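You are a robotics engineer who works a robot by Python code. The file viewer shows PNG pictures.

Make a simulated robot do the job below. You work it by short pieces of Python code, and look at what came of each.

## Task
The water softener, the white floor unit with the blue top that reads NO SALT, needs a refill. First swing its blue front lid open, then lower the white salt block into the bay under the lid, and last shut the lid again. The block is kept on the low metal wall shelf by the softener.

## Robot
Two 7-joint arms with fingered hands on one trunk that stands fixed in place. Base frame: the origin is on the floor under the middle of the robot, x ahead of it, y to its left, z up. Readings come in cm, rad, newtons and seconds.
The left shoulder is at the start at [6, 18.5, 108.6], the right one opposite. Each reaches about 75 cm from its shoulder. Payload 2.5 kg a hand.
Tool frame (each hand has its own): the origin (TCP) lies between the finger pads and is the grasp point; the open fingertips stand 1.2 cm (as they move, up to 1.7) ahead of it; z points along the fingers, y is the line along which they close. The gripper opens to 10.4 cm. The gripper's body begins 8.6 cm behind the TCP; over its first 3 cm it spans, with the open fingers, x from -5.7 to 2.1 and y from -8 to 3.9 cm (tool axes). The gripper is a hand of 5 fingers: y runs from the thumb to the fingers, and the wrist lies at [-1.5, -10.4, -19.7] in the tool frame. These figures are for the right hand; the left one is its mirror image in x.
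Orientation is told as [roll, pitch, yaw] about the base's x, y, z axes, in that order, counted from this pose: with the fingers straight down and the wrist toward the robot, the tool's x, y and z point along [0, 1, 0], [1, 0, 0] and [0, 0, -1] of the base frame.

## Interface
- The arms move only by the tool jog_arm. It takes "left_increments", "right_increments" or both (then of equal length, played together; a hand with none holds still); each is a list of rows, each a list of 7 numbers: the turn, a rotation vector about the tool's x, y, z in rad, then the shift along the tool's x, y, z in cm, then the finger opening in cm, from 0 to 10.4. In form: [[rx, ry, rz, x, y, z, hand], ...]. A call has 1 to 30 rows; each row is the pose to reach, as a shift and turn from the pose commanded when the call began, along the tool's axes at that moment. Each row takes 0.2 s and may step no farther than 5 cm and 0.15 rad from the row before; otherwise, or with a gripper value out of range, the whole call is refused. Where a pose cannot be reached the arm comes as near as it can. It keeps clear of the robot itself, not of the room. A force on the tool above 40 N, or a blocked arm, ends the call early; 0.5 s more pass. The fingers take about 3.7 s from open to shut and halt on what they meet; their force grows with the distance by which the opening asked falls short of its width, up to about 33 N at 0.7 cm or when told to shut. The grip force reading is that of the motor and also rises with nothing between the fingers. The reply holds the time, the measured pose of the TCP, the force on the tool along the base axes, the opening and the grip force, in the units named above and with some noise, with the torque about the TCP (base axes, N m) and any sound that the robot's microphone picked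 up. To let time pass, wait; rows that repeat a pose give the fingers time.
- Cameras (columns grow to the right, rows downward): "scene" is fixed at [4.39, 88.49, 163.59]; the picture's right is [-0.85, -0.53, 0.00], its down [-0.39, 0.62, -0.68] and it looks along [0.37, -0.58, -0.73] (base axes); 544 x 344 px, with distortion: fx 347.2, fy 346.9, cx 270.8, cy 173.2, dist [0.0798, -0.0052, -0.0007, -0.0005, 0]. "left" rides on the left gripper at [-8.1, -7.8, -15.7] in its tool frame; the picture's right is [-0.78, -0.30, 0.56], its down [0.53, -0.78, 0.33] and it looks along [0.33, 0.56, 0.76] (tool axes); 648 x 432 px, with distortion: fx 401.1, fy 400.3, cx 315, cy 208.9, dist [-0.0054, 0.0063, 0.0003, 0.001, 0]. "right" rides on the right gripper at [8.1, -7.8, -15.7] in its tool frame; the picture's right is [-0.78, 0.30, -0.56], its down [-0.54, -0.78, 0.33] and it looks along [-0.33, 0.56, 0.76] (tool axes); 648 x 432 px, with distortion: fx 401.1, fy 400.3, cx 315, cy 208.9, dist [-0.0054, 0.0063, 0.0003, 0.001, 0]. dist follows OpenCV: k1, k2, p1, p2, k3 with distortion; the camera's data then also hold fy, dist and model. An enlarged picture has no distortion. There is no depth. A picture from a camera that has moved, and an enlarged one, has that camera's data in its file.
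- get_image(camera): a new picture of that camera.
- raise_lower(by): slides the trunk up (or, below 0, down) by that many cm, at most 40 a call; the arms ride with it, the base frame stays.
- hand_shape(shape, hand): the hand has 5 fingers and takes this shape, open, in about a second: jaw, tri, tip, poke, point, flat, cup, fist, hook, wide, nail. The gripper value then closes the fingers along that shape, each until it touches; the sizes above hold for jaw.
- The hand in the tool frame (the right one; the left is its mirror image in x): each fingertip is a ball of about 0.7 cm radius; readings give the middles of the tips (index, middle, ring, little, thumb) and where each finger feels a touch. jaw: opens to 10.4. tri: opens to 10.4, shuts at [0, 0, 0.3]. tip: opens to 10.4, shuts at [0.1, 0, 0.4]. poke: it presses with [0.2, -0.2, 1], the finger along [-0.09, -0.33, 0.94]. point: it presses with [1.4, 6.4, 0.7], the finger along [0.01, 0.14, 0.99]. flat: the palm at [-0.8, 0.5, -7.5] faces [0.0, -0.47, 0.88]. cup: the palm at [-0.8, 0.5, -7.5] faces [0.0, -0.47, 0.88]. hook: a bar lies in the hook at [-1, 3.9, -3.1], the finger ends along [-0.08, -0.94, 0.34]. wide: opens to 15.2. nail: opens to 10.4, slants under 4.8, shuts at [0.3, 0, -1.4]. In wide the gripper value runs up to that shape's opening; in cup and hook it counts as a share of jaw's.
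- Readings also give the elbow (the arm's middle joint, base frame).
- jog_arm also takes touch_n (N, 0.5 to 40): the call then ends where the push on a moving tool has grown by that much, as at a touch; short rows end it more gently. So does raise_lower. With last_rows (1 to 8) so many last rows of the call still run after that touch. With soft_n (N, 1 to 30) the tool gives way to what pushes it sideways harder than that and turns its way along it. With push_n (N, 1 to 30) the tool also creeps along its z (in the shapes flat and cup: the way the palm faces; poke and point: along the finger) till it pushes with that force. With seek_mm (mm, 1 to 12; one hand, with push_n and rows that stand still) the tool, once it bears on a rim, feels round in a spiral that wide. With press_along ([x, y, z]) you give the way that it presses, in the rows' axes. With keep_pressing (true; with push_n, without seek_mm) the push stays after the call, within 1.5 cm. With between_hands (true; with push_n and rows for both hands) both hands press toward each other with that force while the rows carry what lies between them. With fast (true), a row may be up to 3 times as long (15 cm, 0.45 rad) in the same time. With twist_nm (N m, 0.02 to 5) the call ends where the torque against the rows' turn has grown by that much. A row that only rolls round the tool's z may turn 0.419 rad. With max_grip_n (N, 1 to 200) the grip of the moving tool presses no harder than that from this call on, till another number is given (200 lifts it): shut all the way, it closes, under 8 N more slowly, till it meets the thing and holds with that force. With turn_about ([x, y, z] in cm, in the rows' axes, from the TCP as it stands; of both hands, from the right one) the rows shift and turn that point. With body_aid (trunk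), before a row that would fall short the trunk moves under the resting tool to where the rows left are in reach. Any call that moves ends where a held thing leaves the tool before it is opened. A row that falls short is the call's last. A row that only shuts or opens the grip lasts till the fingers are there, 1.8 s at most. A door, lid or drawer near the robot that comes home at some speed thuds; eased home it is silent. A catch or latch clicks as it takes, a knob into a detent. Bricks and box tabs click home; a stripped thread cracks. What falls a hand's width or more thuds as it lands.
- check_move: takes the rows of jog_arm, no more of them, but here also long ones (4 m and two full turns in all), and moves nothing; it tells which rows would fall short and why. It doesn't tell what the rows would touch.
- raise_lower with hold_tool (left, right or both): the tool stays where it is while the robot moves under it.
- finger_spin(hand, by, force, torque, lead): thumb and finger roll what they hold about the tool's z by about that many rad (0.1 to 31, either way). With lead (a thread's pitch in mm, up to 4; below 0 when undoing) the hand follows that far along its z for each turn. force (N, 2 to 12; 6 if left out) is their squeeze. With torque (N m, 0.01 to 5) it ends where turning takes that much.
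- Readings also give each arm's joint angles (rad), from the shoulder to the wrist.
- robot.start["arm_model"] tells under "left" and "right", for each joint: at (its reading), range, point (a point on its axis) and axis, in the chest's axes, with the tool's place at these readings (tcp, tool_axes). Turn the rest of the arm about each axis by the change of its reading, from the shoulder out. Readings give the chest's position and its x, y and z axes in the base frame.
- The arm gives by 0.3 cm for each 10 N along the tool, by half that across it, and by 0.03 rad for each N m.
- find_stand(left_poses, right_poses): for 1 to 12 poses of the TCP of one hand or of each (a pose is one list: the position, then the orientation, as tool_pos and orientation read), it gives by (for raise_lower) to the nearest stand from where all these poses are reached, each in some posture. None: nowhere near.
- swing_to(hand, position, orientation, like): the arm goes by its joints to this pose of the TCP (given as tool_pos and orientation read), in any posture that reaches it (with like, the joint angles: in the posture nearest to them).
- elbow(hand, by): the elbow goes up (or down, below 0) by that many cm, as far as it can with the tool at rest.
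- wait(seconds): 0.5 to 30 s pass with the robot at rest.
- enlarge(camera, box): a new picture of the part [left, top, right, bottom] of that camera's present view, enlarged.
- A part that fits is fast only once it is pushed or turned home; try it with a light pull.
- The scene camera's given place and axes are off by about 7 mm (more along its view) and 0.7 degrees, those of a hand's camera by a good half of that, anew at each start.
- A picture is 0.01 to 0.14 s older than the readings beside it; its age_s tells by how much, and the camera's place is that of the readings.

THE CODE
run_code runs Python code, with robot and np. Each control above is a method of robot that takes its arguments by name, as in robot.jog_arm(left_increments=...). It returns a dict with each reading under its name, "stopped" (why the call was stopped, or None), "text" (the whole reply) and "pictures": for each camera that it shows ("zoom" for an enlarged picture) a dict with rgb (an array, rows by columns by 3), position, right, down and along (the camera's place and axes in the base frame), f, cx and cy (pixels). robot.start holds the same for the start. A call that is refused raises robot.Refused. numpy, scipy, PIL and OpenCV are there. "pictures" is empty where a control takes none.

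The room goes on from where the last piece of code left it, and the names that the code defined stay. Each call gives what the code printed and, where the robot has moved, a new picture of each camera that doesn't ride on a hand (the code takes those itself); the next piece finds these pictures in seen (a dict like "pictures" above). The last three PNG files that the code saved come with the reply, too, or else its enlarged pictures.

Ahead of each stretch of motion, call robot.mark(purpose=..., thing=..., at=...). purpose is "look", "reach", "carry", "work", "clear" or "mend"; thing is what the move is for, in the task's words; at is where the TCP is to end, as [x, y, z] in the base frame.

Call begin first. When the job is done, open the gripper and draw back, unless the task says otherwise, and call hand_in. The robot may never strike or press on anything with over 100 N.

Request:
begin()

```text
The code runs in /workdir/runs/start0.
time_s: 0.0
left_tool_pos: [30.66, 36.15, 109.18]
left_orientation: [0.0, 0.003, -0.001]
left_ft_force: [0.1, -0.4, -0.4]
left_moment: [-0.02, 0.02, 0.01]
left_width: 10.4
left_gripper_force: 0.0
left_shape: jaw
left_fingertips: [[-0.69, 5.72, 0.36], [1.16, 5.91, 0.49], [2.81, 6.05, -0.03], [4.32, 5.63, -1.99], [0.04, -5.88, 0.18]]
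left_joint angles: [-0.25, 1.511, 1.236, 2.033, 1.691, -1.89, 0.428]
left_elbow: [6.78, 45.62, 108.72]
right_tool_pos: [32.3, 4.03, 119.38]
right_orientation: [-0.002, 0.002, -0.001]
right_ft_force: [0.1, -0.3, -0.3]
right_moment: [-0.01, 0.04, -0.04]
right_width: 10.38
right_gripper_force: 0.0
right_shape: jaw
right_fingertips: [[0.57, 5.79, 0.33], [-1.12, 5.93, 0.43], [-2.76, 5.95, 0.0], [-4.29, 5.68, -1.96], [-0.1, -5.92, 0.12]]
right_joint angles: [2.543, 0.201, -1.405, 1.564, -1.246, 1.794, -1.714]
right_elbow: [21.04, -21.91, 131.09]
trunk travel left (down, up): [-64.1, 20.9]
chest position: [0.2, 0.29, 108.57]
chest axes: [[1.0, -0.0004, -0.0022], [0.0004, 1.0, -0.0021], [0.0022, 0.0021, 1.0]]
at 0 s; pictures: scene
```

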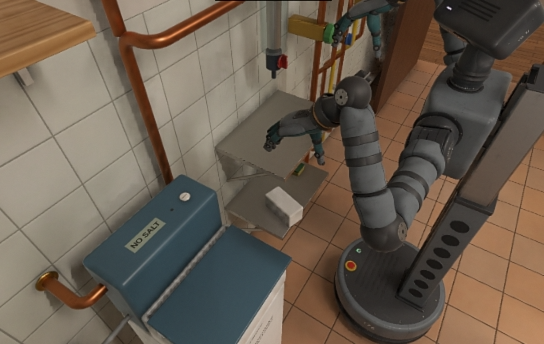

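```python
from PIL import Image
import json
print(robot.start.keys())
print(json.dumps(robot.start['arm_model'],default=str))
def save(p,name,scale=1):
    im=Image.fromarray(np.array(p['rgb']).astype('uint8'))
    if scale!=1: im=im.resize((int(im.width*scale),int(im.height*scale)),Image.LANCZOS)
    im.save(name)
S0=robot.get_image(camera='scene')['pictures']['scene']
L0=robot.get_image(camera='left')['pictures']['left']
R0=robot.get_image(camera='right')['pictures']['right']
for p in (S0,L0,R0): print({k:v for k,v in p.items() if k!='rgb'})
save(S0,'s0.png',2.5);save(L0,'l0.png',2);save(R0,'r0.png',2)
```

```text
dict_keys(['stopped', 'text', 'time_s', 'left_tool_pos', 'left_orientation', 'left_ft_force', 'left_moment', 'left_width', 'left_gripper_force', 'left_shape', 'left_fingertips', 'left_joint angles', 'left_elbow', 'right_tool_pos', 'right_orientation', 'right_ft_force', 'right_moment', 'right_width', 'right_gripper_force', 'right_shape', 'right_fingertips', 'right_joint angles', 'right_elbow', 'trunk travel left (down, up)', 'chest position', 'chest axes', 'pictures', 'arm_model'])
{"left": {"at": [-0.24941, 1.51146, 1.23517, 2.03296, 1.69122, -1.88949, 0.42691], "range": [[-1.15192, 2.96706], [-0.40143, 2.56563], [-2.56563, 2.56563], [0.03491, 2.51327], [-2.86234, 2.86234], [-2.00713, 2.00713], [-3.00197, 3.00197]], "point": [[5.76, 12.25, 0.03], [5.76, 18.27, 0.05], [5.65, 26.36, -0.4], [6.47, 45.34, 0.22], [11.01, 43.94, 7.15], [19.66, 37.06, 20.51], [22.98, 37.07, 16.13]], "axis": [[0.0, -1.0, -0.0021], [0.9696, 0.0005, -0.2448], [0.0145, -0.9984, 0.0554], [0.835, -0.0184, -0.55], [-0.4989, 0.3966, -0.7706], [-0.3309, -0.909, -0.2536], [-0.6044, -0.0022, 0.7967]], "slides": [false, false, false, false, false, false, false], "tcp": [30.16, 35.62, 0.82], "tool_axes":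 [[0.0012, 1.0, 0.0037], [1.0, -0.0012, 0.0032], [0.0032, 0.0037, -1.0]]}, "right": {"at": [2.54207, 0.20054, -1.40464, 1.56416, -1.24617, 1.7935, -1.71339], "range": [[-1.15192, 2.96706], [-0.40143, 2.56563], [-2.56563, 2.56563], [0.03491, 2.51327], [-2.86234, 2.86234], [-2.00713, 2.00713], [-3.00197, 3.00197]], "point": [[5.76, -12.71, -0.02], [5.76, -18.73, -0.03], [10.23, -20.35, 6.53], [20.59, -22.22, 22.35], [21.51, -14.76, 26.11], [21.12, 1.97, 30.67], [24.44, 1.98, 26.29]], "axis": [[0.0, -1.0, -0.0021], [0.8268, 0.0012, -0.5624], [0.5512, -0.2009, 0.8099], [-0.834, -0.1631, 0.5271], [-0.0226, 0.9646, 0.2628], [-0.7885, 0.1444, -0.5978], [0.6044, 0.0022, -0.7967]], "slides": [false, false, false, false, false, false, false], "tcp": [31.63, 3.52, 10.98], "tool_axes": [[0.0005, 1.0, 0.0032], [1.0, -0.0005, 0.0032], [0.0032, 0.0032, -1.0]]}}
{'position': array([  4.39,  88.49, 163.59]), 'right': array([-0.8457, -0.5337,  0.    ]), 'down': array([-0.3892,  0.6168, -0.6842]), 'along': array([ 0.3651, -0.5786, -0.7293]), 'f': 347.2, 'cx': 270.8, 'cy': 173.2, 'fy': 346.9, 'dist': array([ 0.0798, -0.0052, -0.0007, -0.0005,  0.    ]), 'model': 'radial', 'age_s': 0.033}
{'position': array([ 22.84,  27.96, 124.78]), 'right': array([-0.2974, -0.7759, -0.5563]), 'down': array([-0.7765,  0.5356, -0.3319]), 'along': array([ 0.5555,  0.3333, -0.7618]), 'f': 401.1, 'cx': 315.0, 'cy': 208.9, 'fy': 400.3, 'dist': array([-0.0054,  0.0063,  0.0003,  0.001 ,  0.    ]), 'model': 'radial', 'age_s': 0.053}
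{'position': array([ 24.41,  12.28, 135.15]), 'right': array([ 0.2967, -0.7752,  0.5576]), 'down': array([-0.777 , -0.5354, -0.3311]), 'along': array([ 0.5552, -0.335 , -0.7612]), 'f': 401.1, 'cx': 315.0, 'cy': 208.9, 'fy': 400.3, 'dist': array([-0.0054,  0.0063,  0.0003,  0.001 ,  0.    ]), 'model': 'radial', 'age_s': 0.051}
at 0 s; pictures: s0.png, l0.png, r0.png
```

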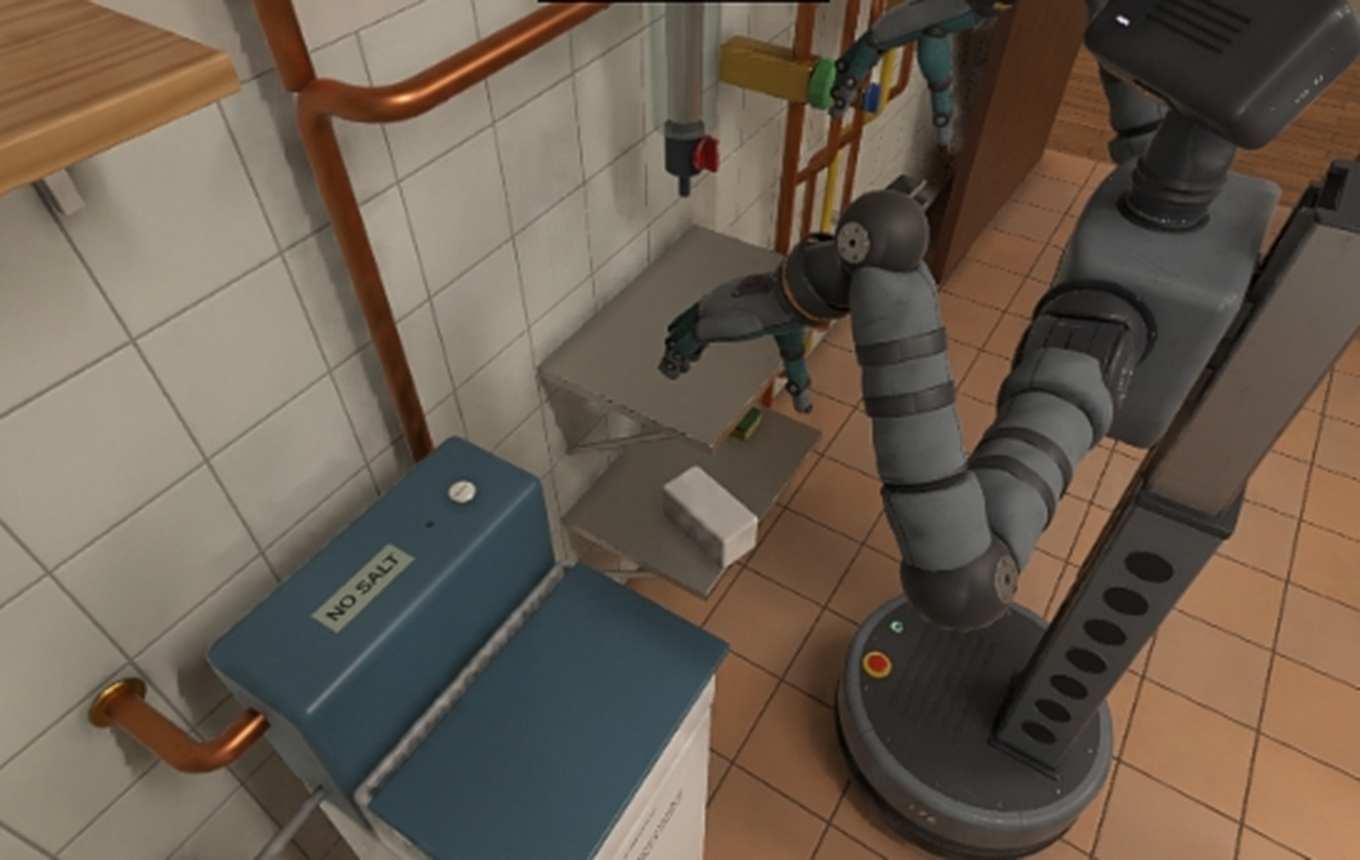

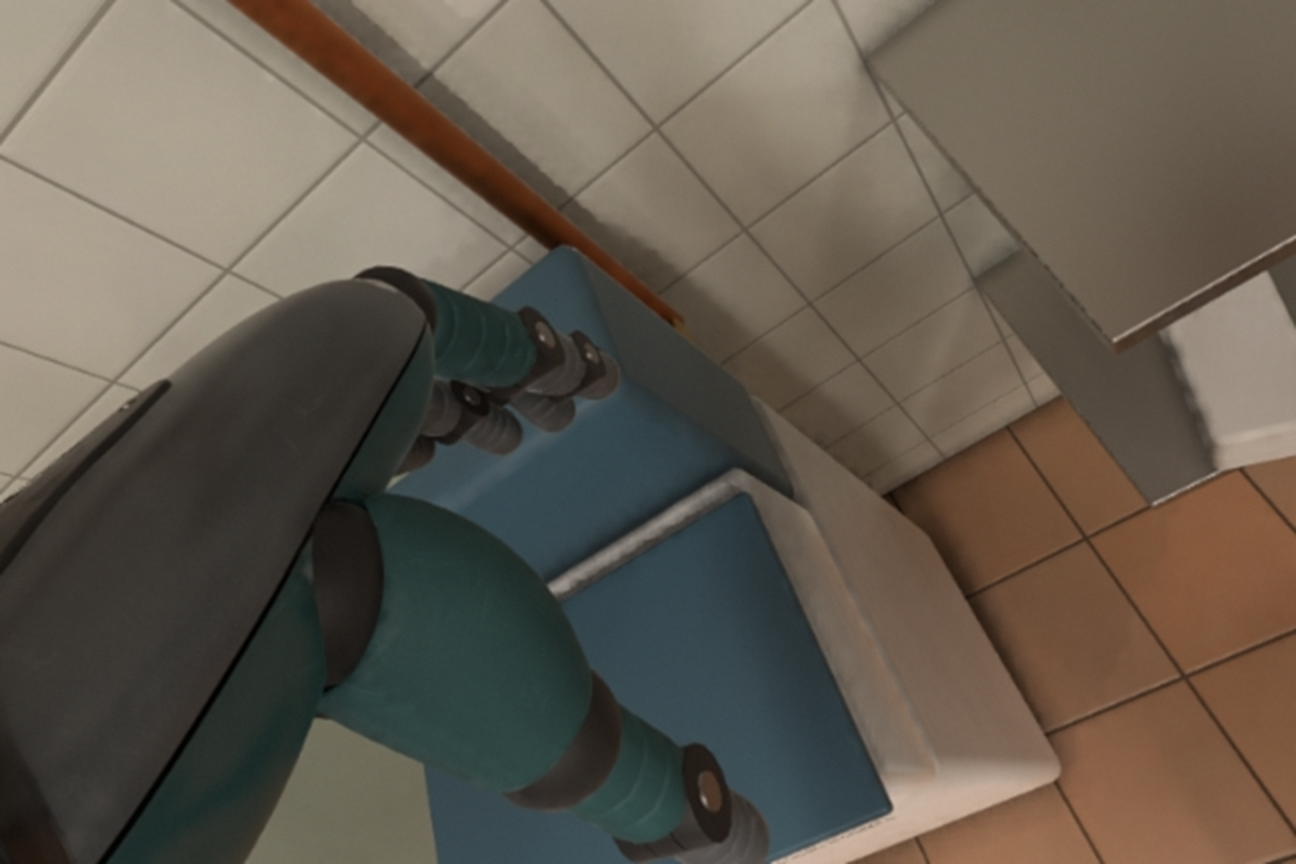

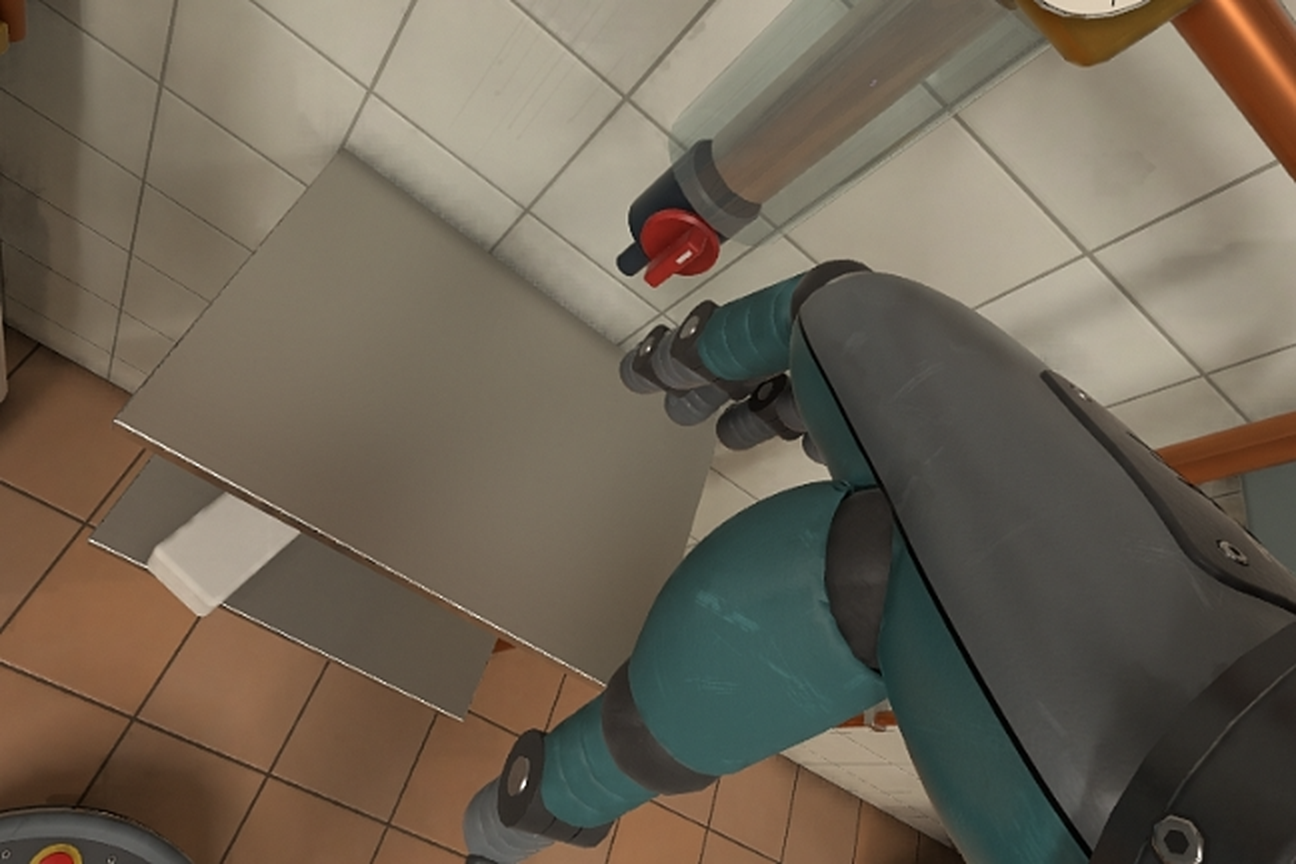

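```python
import cv2
def ray(p,u,v):
    fx=p['f'];fy=p.get('fy',fx)
    K=np.array([[fx,0,p['cx']],[0,fy,p['cy']],[0,0,1.]])
    d=np.array(p.get('dist',np.zeros(5)),float)
    xy=cv2.undistortPoints(np.array([[[u,v]]],float),K,d)[0,0]
    r=np.array(p['right'])*xy[0]+np.array(p['down'])*xy[1]+np.array(p['along'])
    return np.array(p['position'],float),r/np.linalg.norm(r)
def proj(p,X):
    X=np.atleast_2d(np.array(X,float))-np.array(p['position'])
    c=np.stack([X@p['right'],X@p['down'],X@p['along']],1)
    fx=p['f'];fy=p.get('fy',fx)
    K=np.array([[fx,0,p['cx']],[0,fy,p['cy']],[0,0,1.]])
    d=np.array(p.get('dist',np.zeros(5)),float)
    return cv2.projectPoints(c,np.zeros(3),np.zeros(3),K,d)[0][:,0]
def tri(*obs):
    A=np.zeros((3,3));b=np.zeros(3);rs=[ray(*o) for o in obs]
    for o,r in rs:
        M=np.eye(3)-np.outer(r,r);A+=M;b+=M@o
    X=np.linalg.solve(A,b)
    return X.round(2),[round(float(np.linalg.norm(np.cross(X-o,r))),2) for o,r in rs]
def onplane(p,u,v,ax,val):
    o,r=ray(p,u,v);return (o+r*(val-o[ax])/r[ax]).round(2)
def zoom(cam,box,name):
    z=robot.enlarge(camera=cam,box=box)['pictures']['zoom'];save(z,name);print(name,np.array(z['rgb']).shape,z['f'],z['cx'],z['cy']);return z
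Za=zoom('scene',[215,150,345,250],'za.png')
Zb=zoom('scene',[130,200,310,344],'zb.png')
Zc=zoom('left',[320,200,560,432],'zc.png')
```

```text
za.png (346, 544, 3) 1202.2 240.4 80.4
zb.png (346, 544, 3) 848.9 393.8 -65.0
zc.png (436, 648, 3) 752.3 89.7 16.7
at 0 s; pictures: za.png, zb.png, zc.png
```

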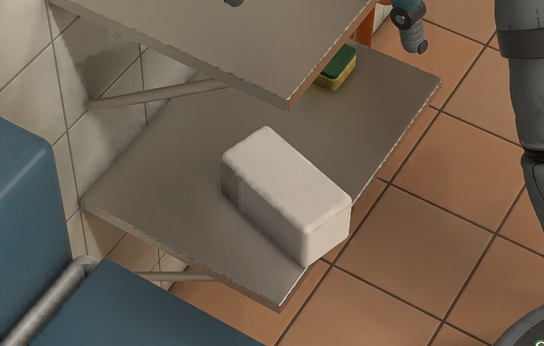

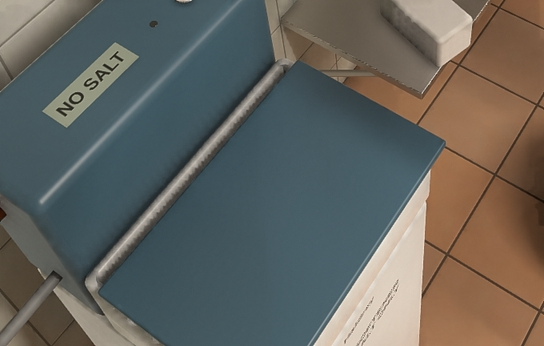

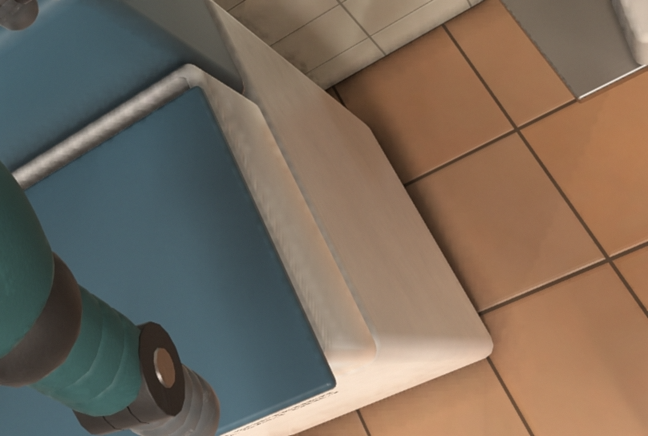

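```python
print('lid front right',tri((Zb,445,142),(Zc,336,385)))
print('lid rear right',tri((Zb,297,62),(Zc,201,86)))
print('low shelf front left',tri((Za,279,305),(Zc,579,99),(R0,45,270)))
print('low shelf front right',tri((Za,442,80),(R0,232,359)))
print('up shelf front left',tri((Za,287,100),(L0,557,171),(R0,58,210)))
print('up shelf rear left',tri((S0,540/2.5,370/2.5),(L0,434,32),(R0,172,74)))
print('low shelf rear left',tri((Za,80,202),(L0,489,140)))
print('head rear right top',tri((S0,455/2.5,437/2.5),(L0,282,123)))
Zd=zoom('left',[540,110,648,260],'zd.png')
Ze=zoom('right',[40,220,170,320],'ze.png')
Zf=zoom('scene',[250,178,320,234],'zf.png')
save(Zd,'zd.png',2);save(Ze,'ze.png',2);save(Zf,'zf.png',2)
```

```text
lid front right (array([26.15, 43.18, 75.34]), [0.18, 0.18])
lid rear right (array([47.57, 43.15, 75.08]), [0.24, 0.24])
low shelf front left (array([42.49, 20.29, 42.14]), [0.49, 0.37, 0.51])
low shelf front right (array([ 42.36, -22.63,  42.3 ]), [0.79, 0.79])
up shelf front left (array([42.48, 20.22, 78.12]), [0.43, 0.37, 0.46])
up shelf rear left (array([71.3 , 20.28, 78.21]), [0.64, 0.31, 0.68])
low shelf rear left (array([72.7 , 19.45, 39.93]), [0.34, 0.34])
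head rear right top (array([63.61, 43.54, 89.14]), [0.35, 0.35])
zd.png (436, 648, 3) 1164.4 -322.7 287.7
ze.png (436, 648, 3) 1741.8 1238.3 -48.2
zf.png (346, 544, 3) 2146.0 184.3 -29.7
at 0 s; pictures: zd.png, ze.png, zf.png
```

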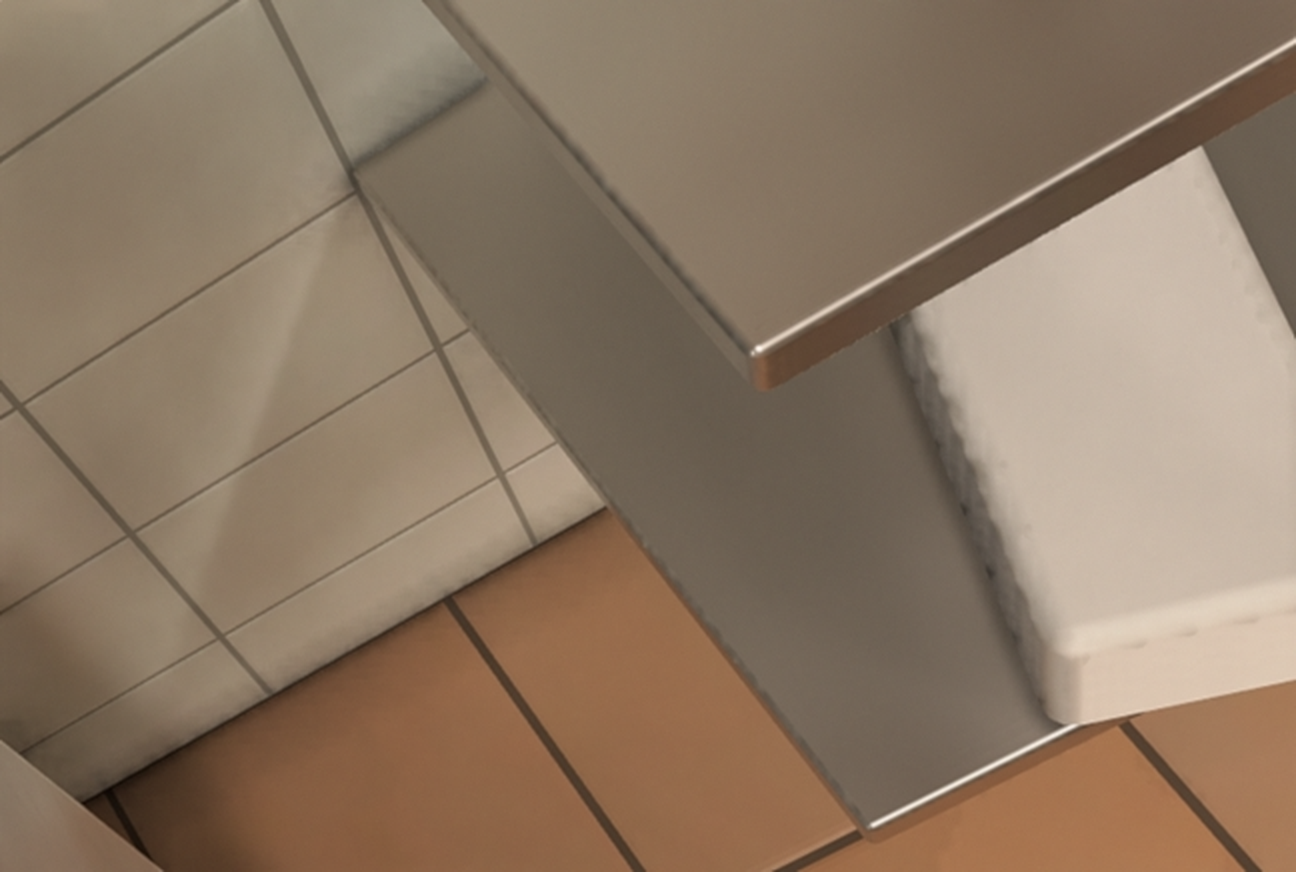

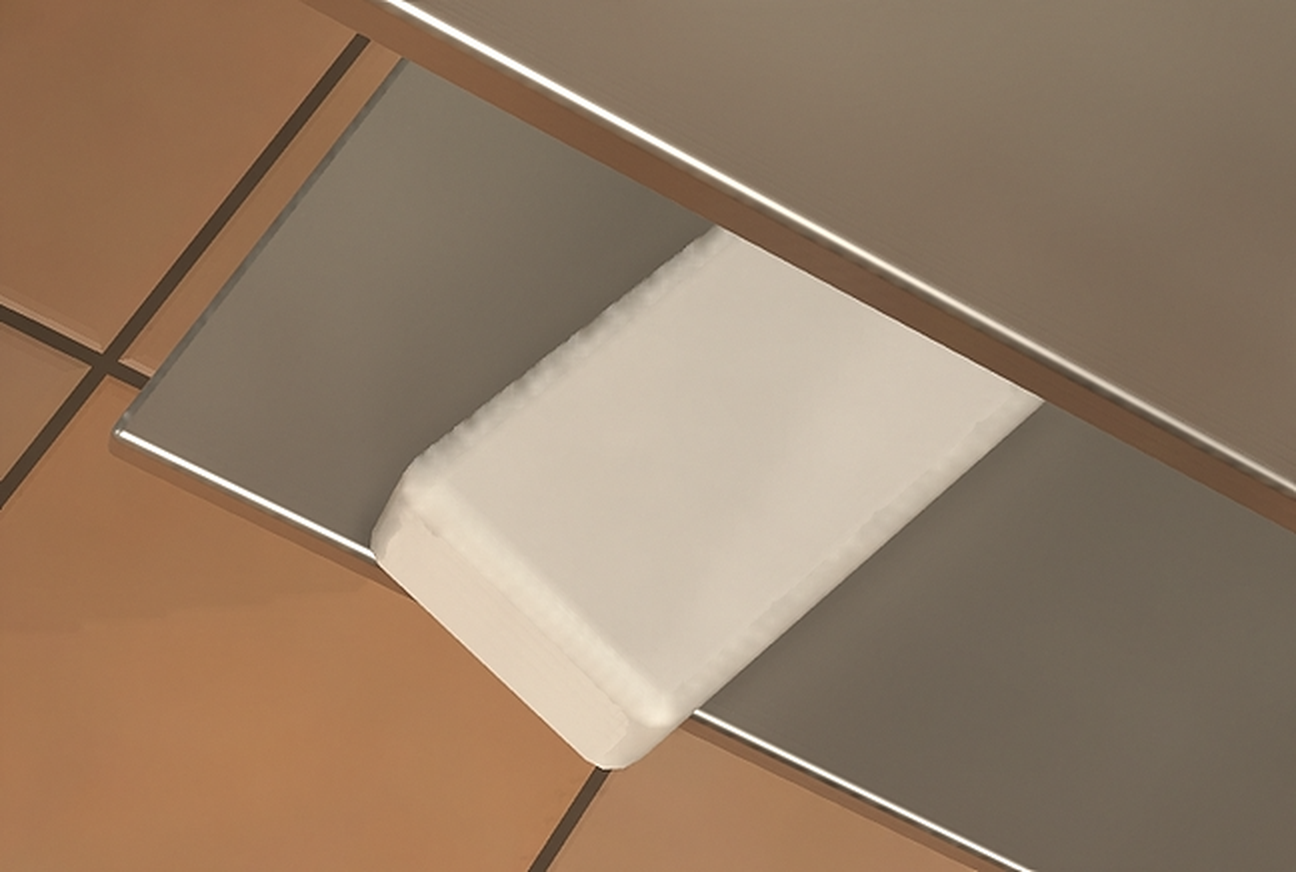

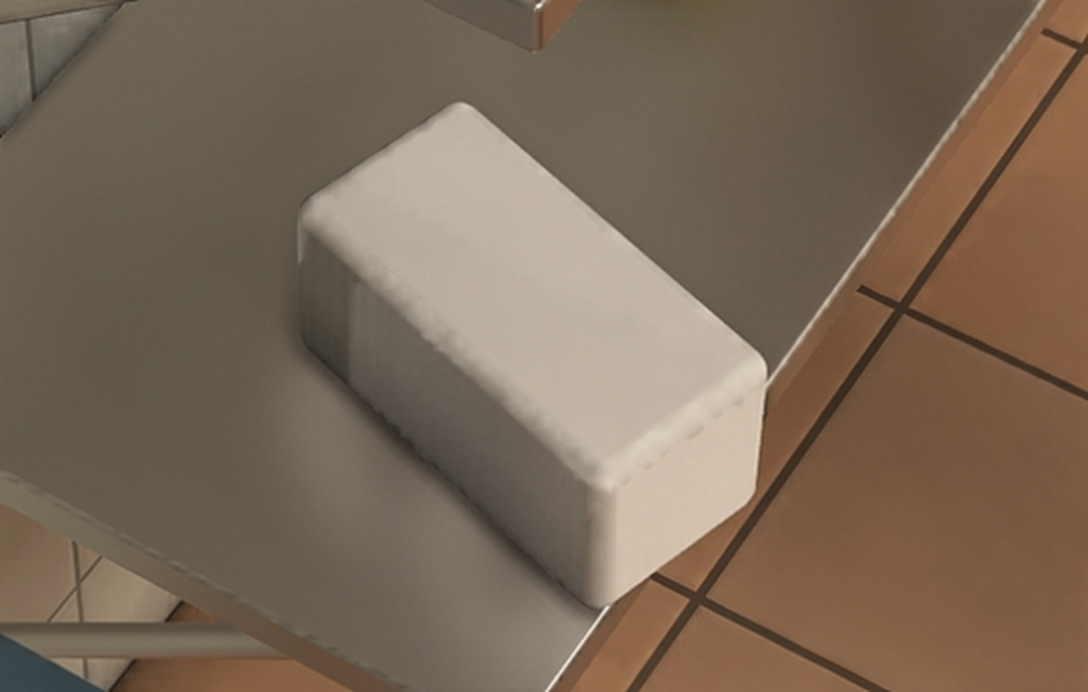

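```python
print('blk top front left',tri((Zf,603/2,478/2),(Zd,1062/2,645/2),(Ze,410/2,485/2)))
print('blk top front right',tri((Zf,768/2,362/2),(Ze,660/2,730/2)))
print('blk bot front left',tri((Zf,597/2,612/2),(Zd,1055/2,728/2),(Ze,366/2,550/2)))
print('blk bot front right',tri((Zf,757/2,500/2),(Ze,612/2,778/2)))
print('shelf corner',tri((Za,279,305),(Zd,870/2,828/2),(Ze,118/2,432/2)))
for z in (50,51,52):
    print(z,[onplane(Zf,u/2,v/2,2,z) for u,v in ((603,478),(768,362),(460,96),(295,208))])
for u,v in ((445,142),(297,62),(98,292),(155,341),(316,345)):
    print(onplane(Zb,u,v,2,75.2))
Zg=zoom('scene',[240,235,320,320],'zg.png')
Zh=zoom('scene',[120,280,220,344],'zh.png')
Zi=zoom('left',[380,350,500,432],'zi.png')
save(Zg,'zg.png',2);save(Zh,'zh.png',2);save(Zi,'zi.png',2)
```

```text
blk top front left (array([42.5 , 14.54, 50.3 ]), [0.53, 0.47, 0.5])
blk top front right (array([40.13,  7.87, 50.45]), [0.47, 0.47])
blk bot front left (array([42.38, 14.74, 43.01]), [0.59, 0.43, 0.51])
blk bot front right (array([40.13,  7.77, 42.64]), [0.58, 0.58])
shelf corner (array([42.46, 20.35, 42.33]), [0.53, 0.47, 0.57])
50 [array([42.05, 14.55, 50.  ]), array([39.79,  7.53, 50.  ]), array([54.55,  2.98, 50.  ]), array([56.68, 10.35, 50.  ])]
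51 [array([41.72, 15.2 , 51.  ]), array([39.47,  8.24, 51.  ]), array([54.11,  3.74, 51.  ]), array([56.22, 11.04, 51.  ])]
52 [array([41.38, 15.85, 52.  ]), array([39.16,  8.95, 52.  ]), array([53.67,  4.49, 52.  ]), array([55.76, 11.73, 52.  ])]
[26.01 43.08 75.2 ]
[47.25 43.27 75.2 ]
[47.51 76.91 75.2 ]
[39.26 77.32 75.2 ]
[25.63 69.16 75.2 ]
zg.png (346, 544, 3) 1438.7 234.0 -255.5
zh.png (346, 544, 3) 1905.1 813.6 -575.0
zi.png (436, 648, 3) 2127.4 -338.5 -749.8
at 0 s; pictures: zg.png, zh.png, zi.png
```

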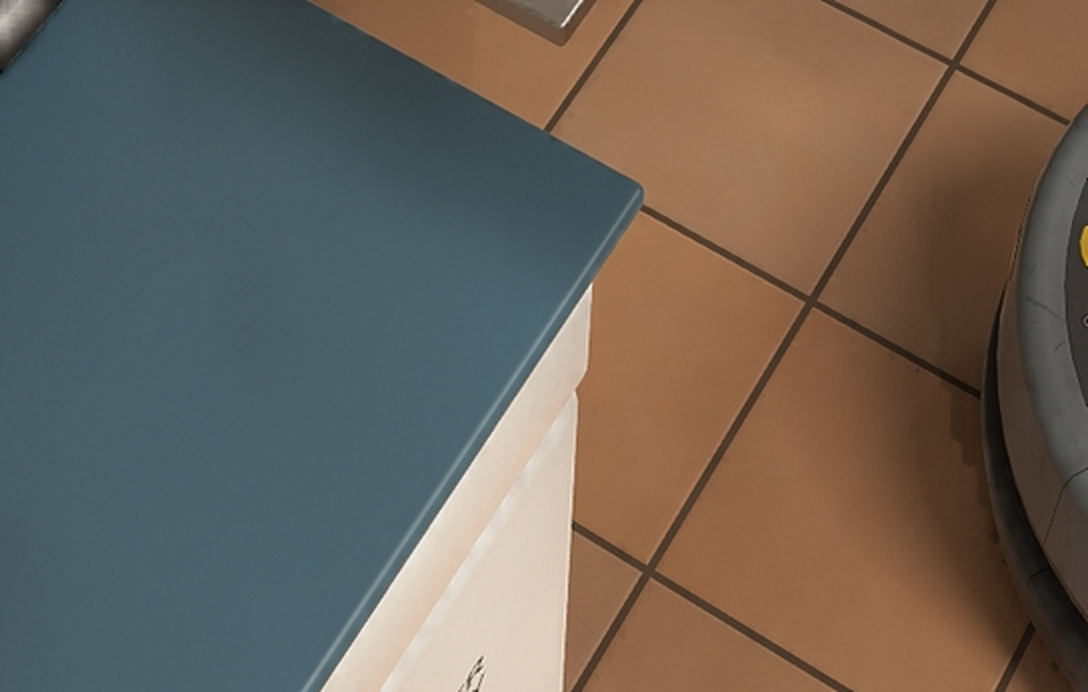

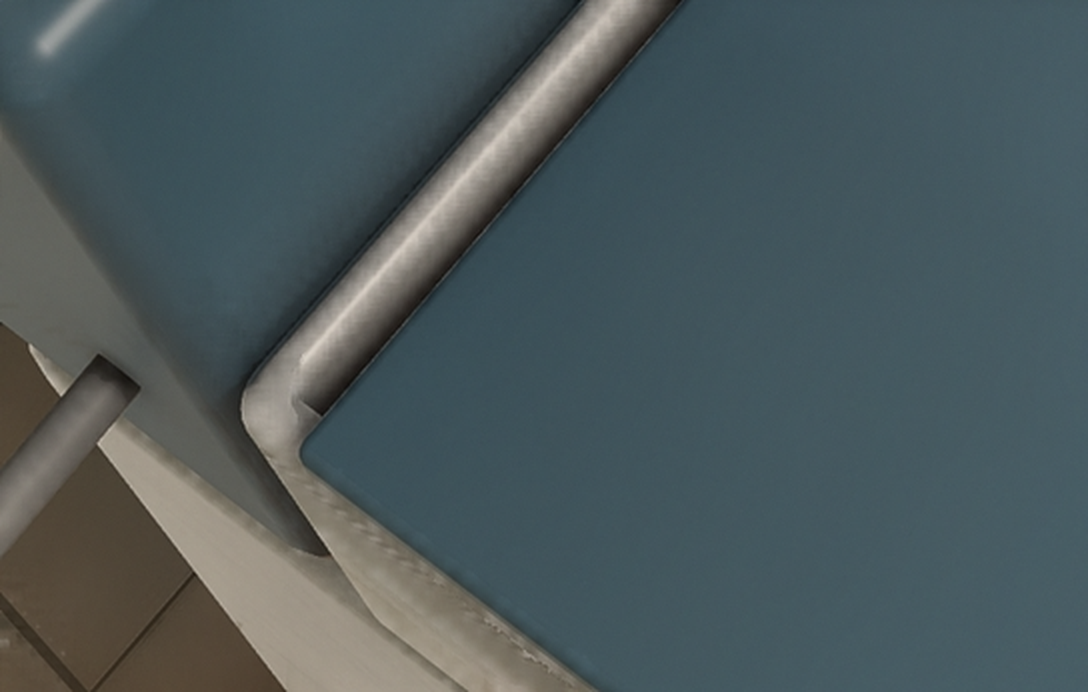

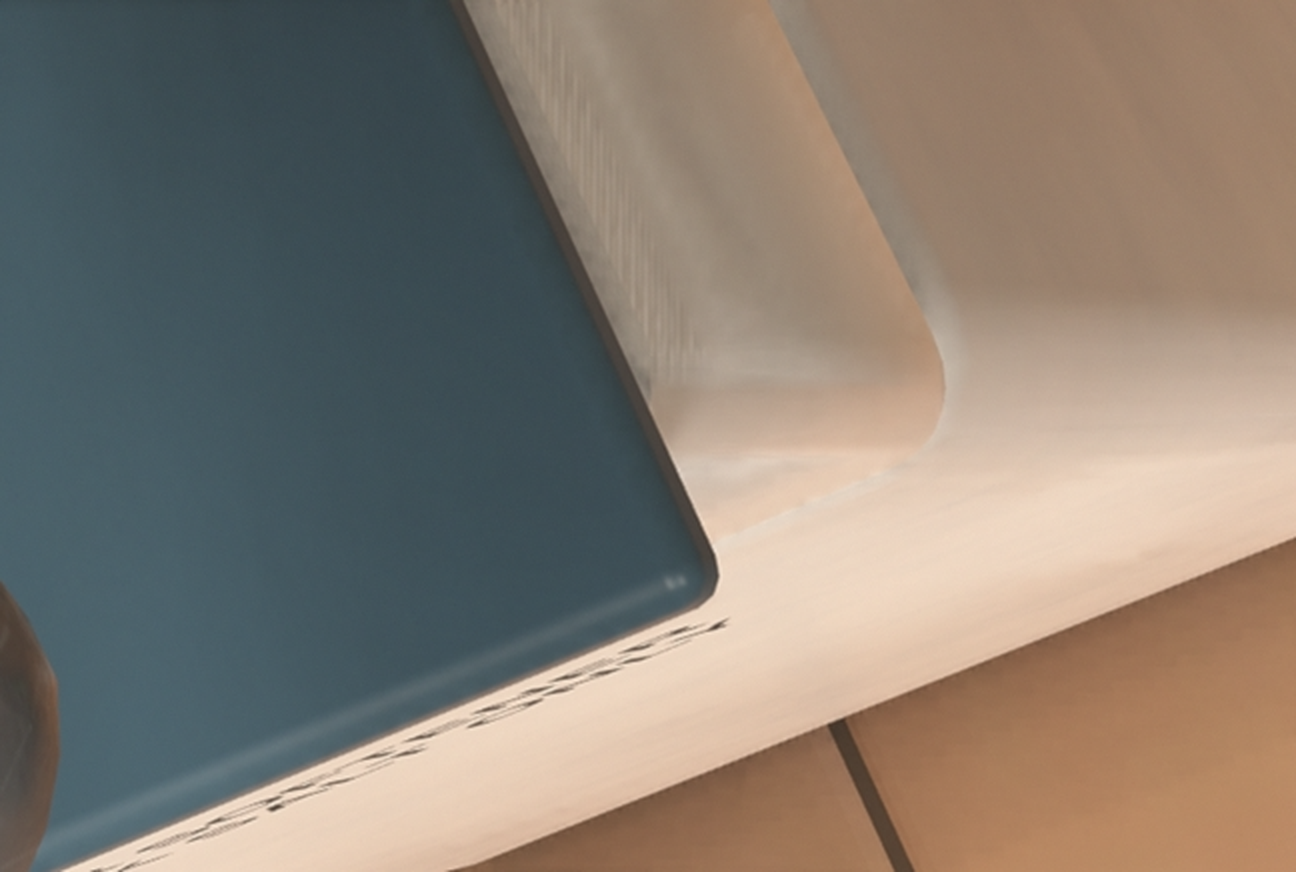

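```python
print('collar bottom fr',tri((Zg,580/2,388/2),(Zi,945/2,430/2)))
print('lid corner',tri((Zg,641/2,190/2),(Zi,700/2,590/2)))
print('floor corner fr',onplane(Zc,494,354,2,0),'front line',onplane(Zc,360,409,2,0),'side',onplane(Zc,405,185,2,0),onplane(Zc,372,130,2,0))
print('wall/floor',onplane(Zc,440,27,2,0))
for y in (42.5,43,43.5):
  print(y,[onplane(Zi,u/2,v/2,1,y) for u,v in ((680,452),(920,450),(660,385),(1290,440))])
  print('   rear collar top', onplane(Zc,190,65,1,y), 'rear collar bottom',onplane(Zc,258,103,1,y),'head front bottom',onplane(Zc,243,93,1,y),'head top front',onplane(L0,620/2,375/2,1,y))
# head front top edge
print([onplane(S0,u/2.5,v/2.5,2,89.1) for u,v in ((538,480),(305,715),(210,655),(455,437),(461,491))])
print('hinge',[onplane(Zh,u/2,v/2,2,74.5) for u,v in ((305,385),(630,0))],onplane(Zb,282,68,2,74.5))
print('filter valve',tri((S0,706/2.5,153/2.5),(R0,680/2,245/2)), tri((S0,684/2.5,193/2.5),(R0,622/2,268/2)))
print('sponge',onplane(Za,337,72,2,44))
print('brace',onplane(Za,90,105,0,71.5),[onplane(Za,225,85,1,y) for y in (16,17,18)])
```

```text
collar bottom fr (array([27.73, 43.98, 60.28]), [0.27, 0.27])
lid corner (array([26.13, 43.29, 75.58]), [0.18, 0.18])
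floor corner fr [27.74 44.1   0.  ] front line [27.65 64.67  0.  ] side [52.85 42.89  0.  ] [62.82 42.98  0.  ]
wall/floor [72.29 25.45  0.  ]
42.5 [array([27.42, 42.5 , 76.91]), array([27.29, 42.5 , 68.  ]), array([28.1 , 42.5 , 76.56]), array([27.1, 42.5, 47. ])]
   rear collar top [48.48 42.5  77.61] rear collar bottom [49.13 42.5  64.01] head front bottom [49.2 42.5 67.2] head top front [50.63 42.5  90.68]
43 [array([27.58, 43.  , 75.26]), array([27.45, 43.  , 66.05]), array([28.28, 43.  , 74.9 ]), array([27.24, 43.  , 44.32])]
   rear collar top [49.36 43.   75.99] rear collar bottom [50.03 43.   61.92] head front bottom [50.11 43.   65.22] head top front [51.58 43.   89.51]
43.5 [array([27.74, 43.5 , 73.62]), array([27.6 , 43.5 , 64.09]), array([28.46, 43.5 , 73.24]), array([27.39, 43.5 , 41.65])]
   rear collar top [50.25 43.5  74.36] rear collar bottom [50.94 43.5  59.83] head front bottom [51.02 43.5  63.24] head top front [52.54 43.5  88.34]
[array([50.97, 43.78, 89.1 ]), array([51.25, 76.03, 89.1 ]), array([63.24, 76.49, 89.1 ]), array([63.21, 43.74, 89.1 ]), array([57.12, 49.51, 89.1 ])]
hinge [array([48.87, 75.64, 74.5 ]), array([49.04, 64.43, 74.5 ])] [48.64 44.64 74.5 ]
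filter valve (array([ 55.33,   1.1 , 107.57]), [0.2, 0.2]) (array([ 58.35,   1.23, 100.84]), [0.01, 0.01])
sponge [ 53.89 -14.8   44.  ]
brace [71.5  16.12 55.84] [array([52.06, 16.  , 70.41]), array([51.4, 17. , 71.7]), array([50.74, 18.  , 72.98])]
at 0 s; pictures: none, as the robot has not moved
```

```python
from scipy.spatial.transform import Rotation as Ro, Slerp
from scipy.optimize import least_squares
np.set_printoptions(precision=2,suppress=True,linewidth=160)
RT0=np.array([[0,1,0],[1,0,0],[0,0,-1.]]).T
d2r=np.pi/180
def Rx(a):return Ro.from_euler('x',a,degrees=True).as_matrix()
def Ry(a):return Ro.from_euler('y',a,degrees=True).as_matrix()
def Rz(a):return Ro.from_euler('z',a,degrees=True).as_matrix()
def o2R(o):return Ro.from_euler('xyz',o).as_matrix()@RT0
def R2o(R):return Ro.from_matrix(R@RT0.T).as_euler('xyz')
AM=robot.start['arm_model']['left']
qa=np.array(AM['at']);PT=np.array(AM['point']);AX=np.array(AM['axis']);AX/=np.linalg.norm(AX,axis=1)[:,None];RG=np.array(AM['range'])
CH=np.array(robot.start['chest position']);CA=np.array(robot.start['chest axes']).T
def fk(q,dz=0):
    R=np.eye(3);t=np.zeros(3);pts=[]
    for i in range(7):
        pts.append(R@PT[i]+t)
        Ri=Ro.from_rotvec(AX[i]*(q[i]-qa[i])).as_matrix()
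        t=t+R@(PT[i]-Ri@PT[i]);R=R@Ri
    c=CH+[0,0,dz]
    return CA@(R@np.array(AM['tcp'])+t)+c,CA@R@np.array(AM['tool_axes']).T,np.array(pts)@CA.T+c
print(fk(qa))
def ik(p,R,q0,dz,wm=0.05):
    mid=RG.mean(1);hw=(RG[:,1]-RG[:,0])/2
    def f(q):
        pp,RR,_=fk(q,dz)
        return np.r_[pp-p,30*Ro.from_matrix(RR@R.T).as_rotvec(),0.3*(q-q0),wm*4*((q-mid)/hw)**3]
    s=least_squares(f,np.clip(q0,RG[:,0]+.03,RG[:,1]-.03),bounds=(RG[:,0]+.02,RG[:,1]-.02))
    return s.x,np.linalg.norm(s.fun[:6])
def interp(P,n=6):
    out=[]
    for (p0,R0_),(p1,R1) in zip(P[:-1],P[1:]):
        sl=Slerp([0,1],Ro.from_matrix([R0_,R1]))
        out.append([(np.array(p0)*(1-s)+np.array(p1)*s,sl(s).as_matrix()) for s in np.linspace(0,1,n+1)[1:]])
    return out
def sim(P,q,dz,names=None):
    for i,seg in enumerate(interp(P)):
        em=0
        for p,R in seg:
            q,e=ik(p,R,q,dz);em=max(em,e)
        pts=fk(q,dz)[2]
        print(names[i] if names else i,'err %.2f'%em,'q',q,'elb',pts[3].round(0),'wr',pts[5].round(0))
    return q
HX,HZ=48.8,74.8
def lidpose(phi,a,yaw,y=50,r=22):
    return np.array([HX-r*np.cos(phi*d2r),y,HZ+r*np.sin(phi*d2r)]),Ry(phi)@Rz(yaw)@Ry(-(90-a))@RT0
for dz in (-15,-22):
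  for tilt in (30,):
    print('dz',dz,'tilt',tilt)
    Rb=Rz(-17)@Ry(-tilt)@Rz(90)@RT0
    Rbay=Ry(-tilt)@Rz(90)@RT0
    P=[(np.array([30.66,36.15,109.18+dz]),RT0),lidpose(0,20,25,r=28),lidpose(0,20,25),lidpose(50,0,25,r=21),lidpose(100,-20,25,r=21),
       ([35,40,98],Rz(30)@Ry(-25)@RT0),([33,20,62],Rb),([48.4,9,47],Rb),([30,16,52],Rb),([32,30,83],Rbay),([38,60,83],Rbay),([38,60,66],Rbay)]
    sim(P,qa,dz,['pre','closed','half','open','away','preblk','blk','out','up','over','in'])
Zj=zoom('scene',[250,70,380,180],'zj.png');save(Zj,'zj.png',2)
Zk=zoom('scene',[320,0,420,70],'zk.png');save(Zk,'zk.png',2)
```

```text
(array([ 30.38,  35.9 , 109.25]), array([[ 0.,  1.,  0.],
       [ 1., -0.,  0.],
       [ 0.,  0., -1.]]), array([[  5.96,  12.54, 108.56],
       [  5.97,  18.56, 108.57],
       [  5.86,  26.65, 108.1 ],
       [  6.69,  45.63, 108.68],
       [ 11.24,  44.24, 115.6 ],
       [ 19.92,  37.39, 128.96],
       [ 23.23,  37.38, 124.57]]))
dz -15 tilt 30
pre err 0.01 q [ 0.01 -0.11  1.8   1.96  1.82 -1.29 -1.35] elb [ 6. 18. 67.] wr [ 0. 42. 72.]
closed err 0.00 q [ 0.06 -0.13  1.62  1.99  1.72 -1.14 -1.39] elb [ 8. 17. 67.] wr [ 6. 42. 72.]
half err 0.00 q [ 0.    0.74  1.15  2.23  0.93 -1.39 -0.34] elb [ 7. 38. 75.] wr [15. 43. 98.]
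open err 0.01 q [-0.53  2.07  0.71  1.17  1.7  -0.98 -0.29] elb [ 14.  42. 105.] wr [ 39.  45. 112.]
away err 0.01 q [ 0.08  1.48  0.9   2.26  1.12 -1.83  0.83] elb [ 7. 46. 93.] wr [ 19.  32. 111.]
preblk err 8.75 q [-1.13  2.04  0.51  2.49  0.53 -1.37  2.98] elb [19. 42. 98.] wr [24. 21. 84.]
blk err 21.45 q [-1.13  2.55  0.51  2.01  0.92 -0.87  2.98] elb [ 27.  33. 102.] wr [36. 18. 82.]
out err 20.07 q [-0.31  0.44 -0.78  2.14 -0.73 -1.59  2.3 ] elb [-0. 29. 69.] wr [16.  9. 68.]
up err 5.45 q [ 0.82 -0.38  0.26  2.49 -1.33 -1.99  0.36] elb [26.  9. 78.] wr [ 25.  20. 101.]
over err 2.17 q [ 1.27  0.27  1.13  1.69 -0.74 -1.51  0.07] elb [31. 28. 87.] wr [27. 50. 99.]
in err 0.00 q [ 0.97  0.14  1.48  1.62 -0.44 -1.14 -0.  ] elb [28. 24. 79.] wr [27. 50. 82.]
dz -22 tilt 30
pre err 0.01 q [ 0.01 -0.01  1.82  2.16  1.72 -1.27 -1.05] elb [ 6. 20. 60.] wr [ 0. 42. 72.]
closed err 0.00 q [ 0.04 -0.04  1.59  2.18  1.57 -1.09 -1.07] elb [ 7. 20. 60.] wr [ 6. 42. 72.]
half err 0.00 q [-0.07  1.04  1.21  2.14  1.03 -1.42 -0.14] elb [ 6. 43. 75.] wr [15. 43. 98.]
open err 0.01 q [-0.62  2.2   0.95  0.87  1.73 -1.17 -0.44] elb [ 17.  39. 100.] wr [ 39.  45. 112.]
away err 0.01 q [ 0.16  1.75  0.87  2.02  1.29 -1.77  0.82] elb [ 6. 45. 93.] wr [ 19.  32. 111.]
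preblk err 6.91 q [-1.13  2.19  0.82  2.49  0.87 -1.58  2.98] elb [22. 40. 92.] wr [26. 17. 82.]
blk err 16.57 q [-1.13  2.55  0.61  2.04  0.94 -1.01  2.98] elb [27. 33. 95.] wr [35. 16. 77.]
out err 15.27 q [-1.13  2.07  0.47  2.49  0.55 -1.29  2.98] elb [19. 42. 91.] wr [23. 21. 76.]
up err 10.65 q [-0.24  2.    0.89  2.49  1.6  -1.99  2.76] elb [10. 43. 98.] wr [ 22.  20. 100.]
over err 0.02 q [ 0.68  1.9  -0.49  1.6   1.22 -1.24  1.66] elb [ 2. 44. 94.] wr [27. 50. 99.]
in err 0.00 q [ 0.7   1.83 -1.07  1.7   0.87 -0.83  2.13] elb [ 3. 45. 91.] wr [27. 50. 82.]
zj.png (346, 544, 3) 1097.7 133.5 323.9
zk.png (346, 544, 3) 1752.2 -218.7 856.0
at 0 s; pictures: zj.png, zk.png
```

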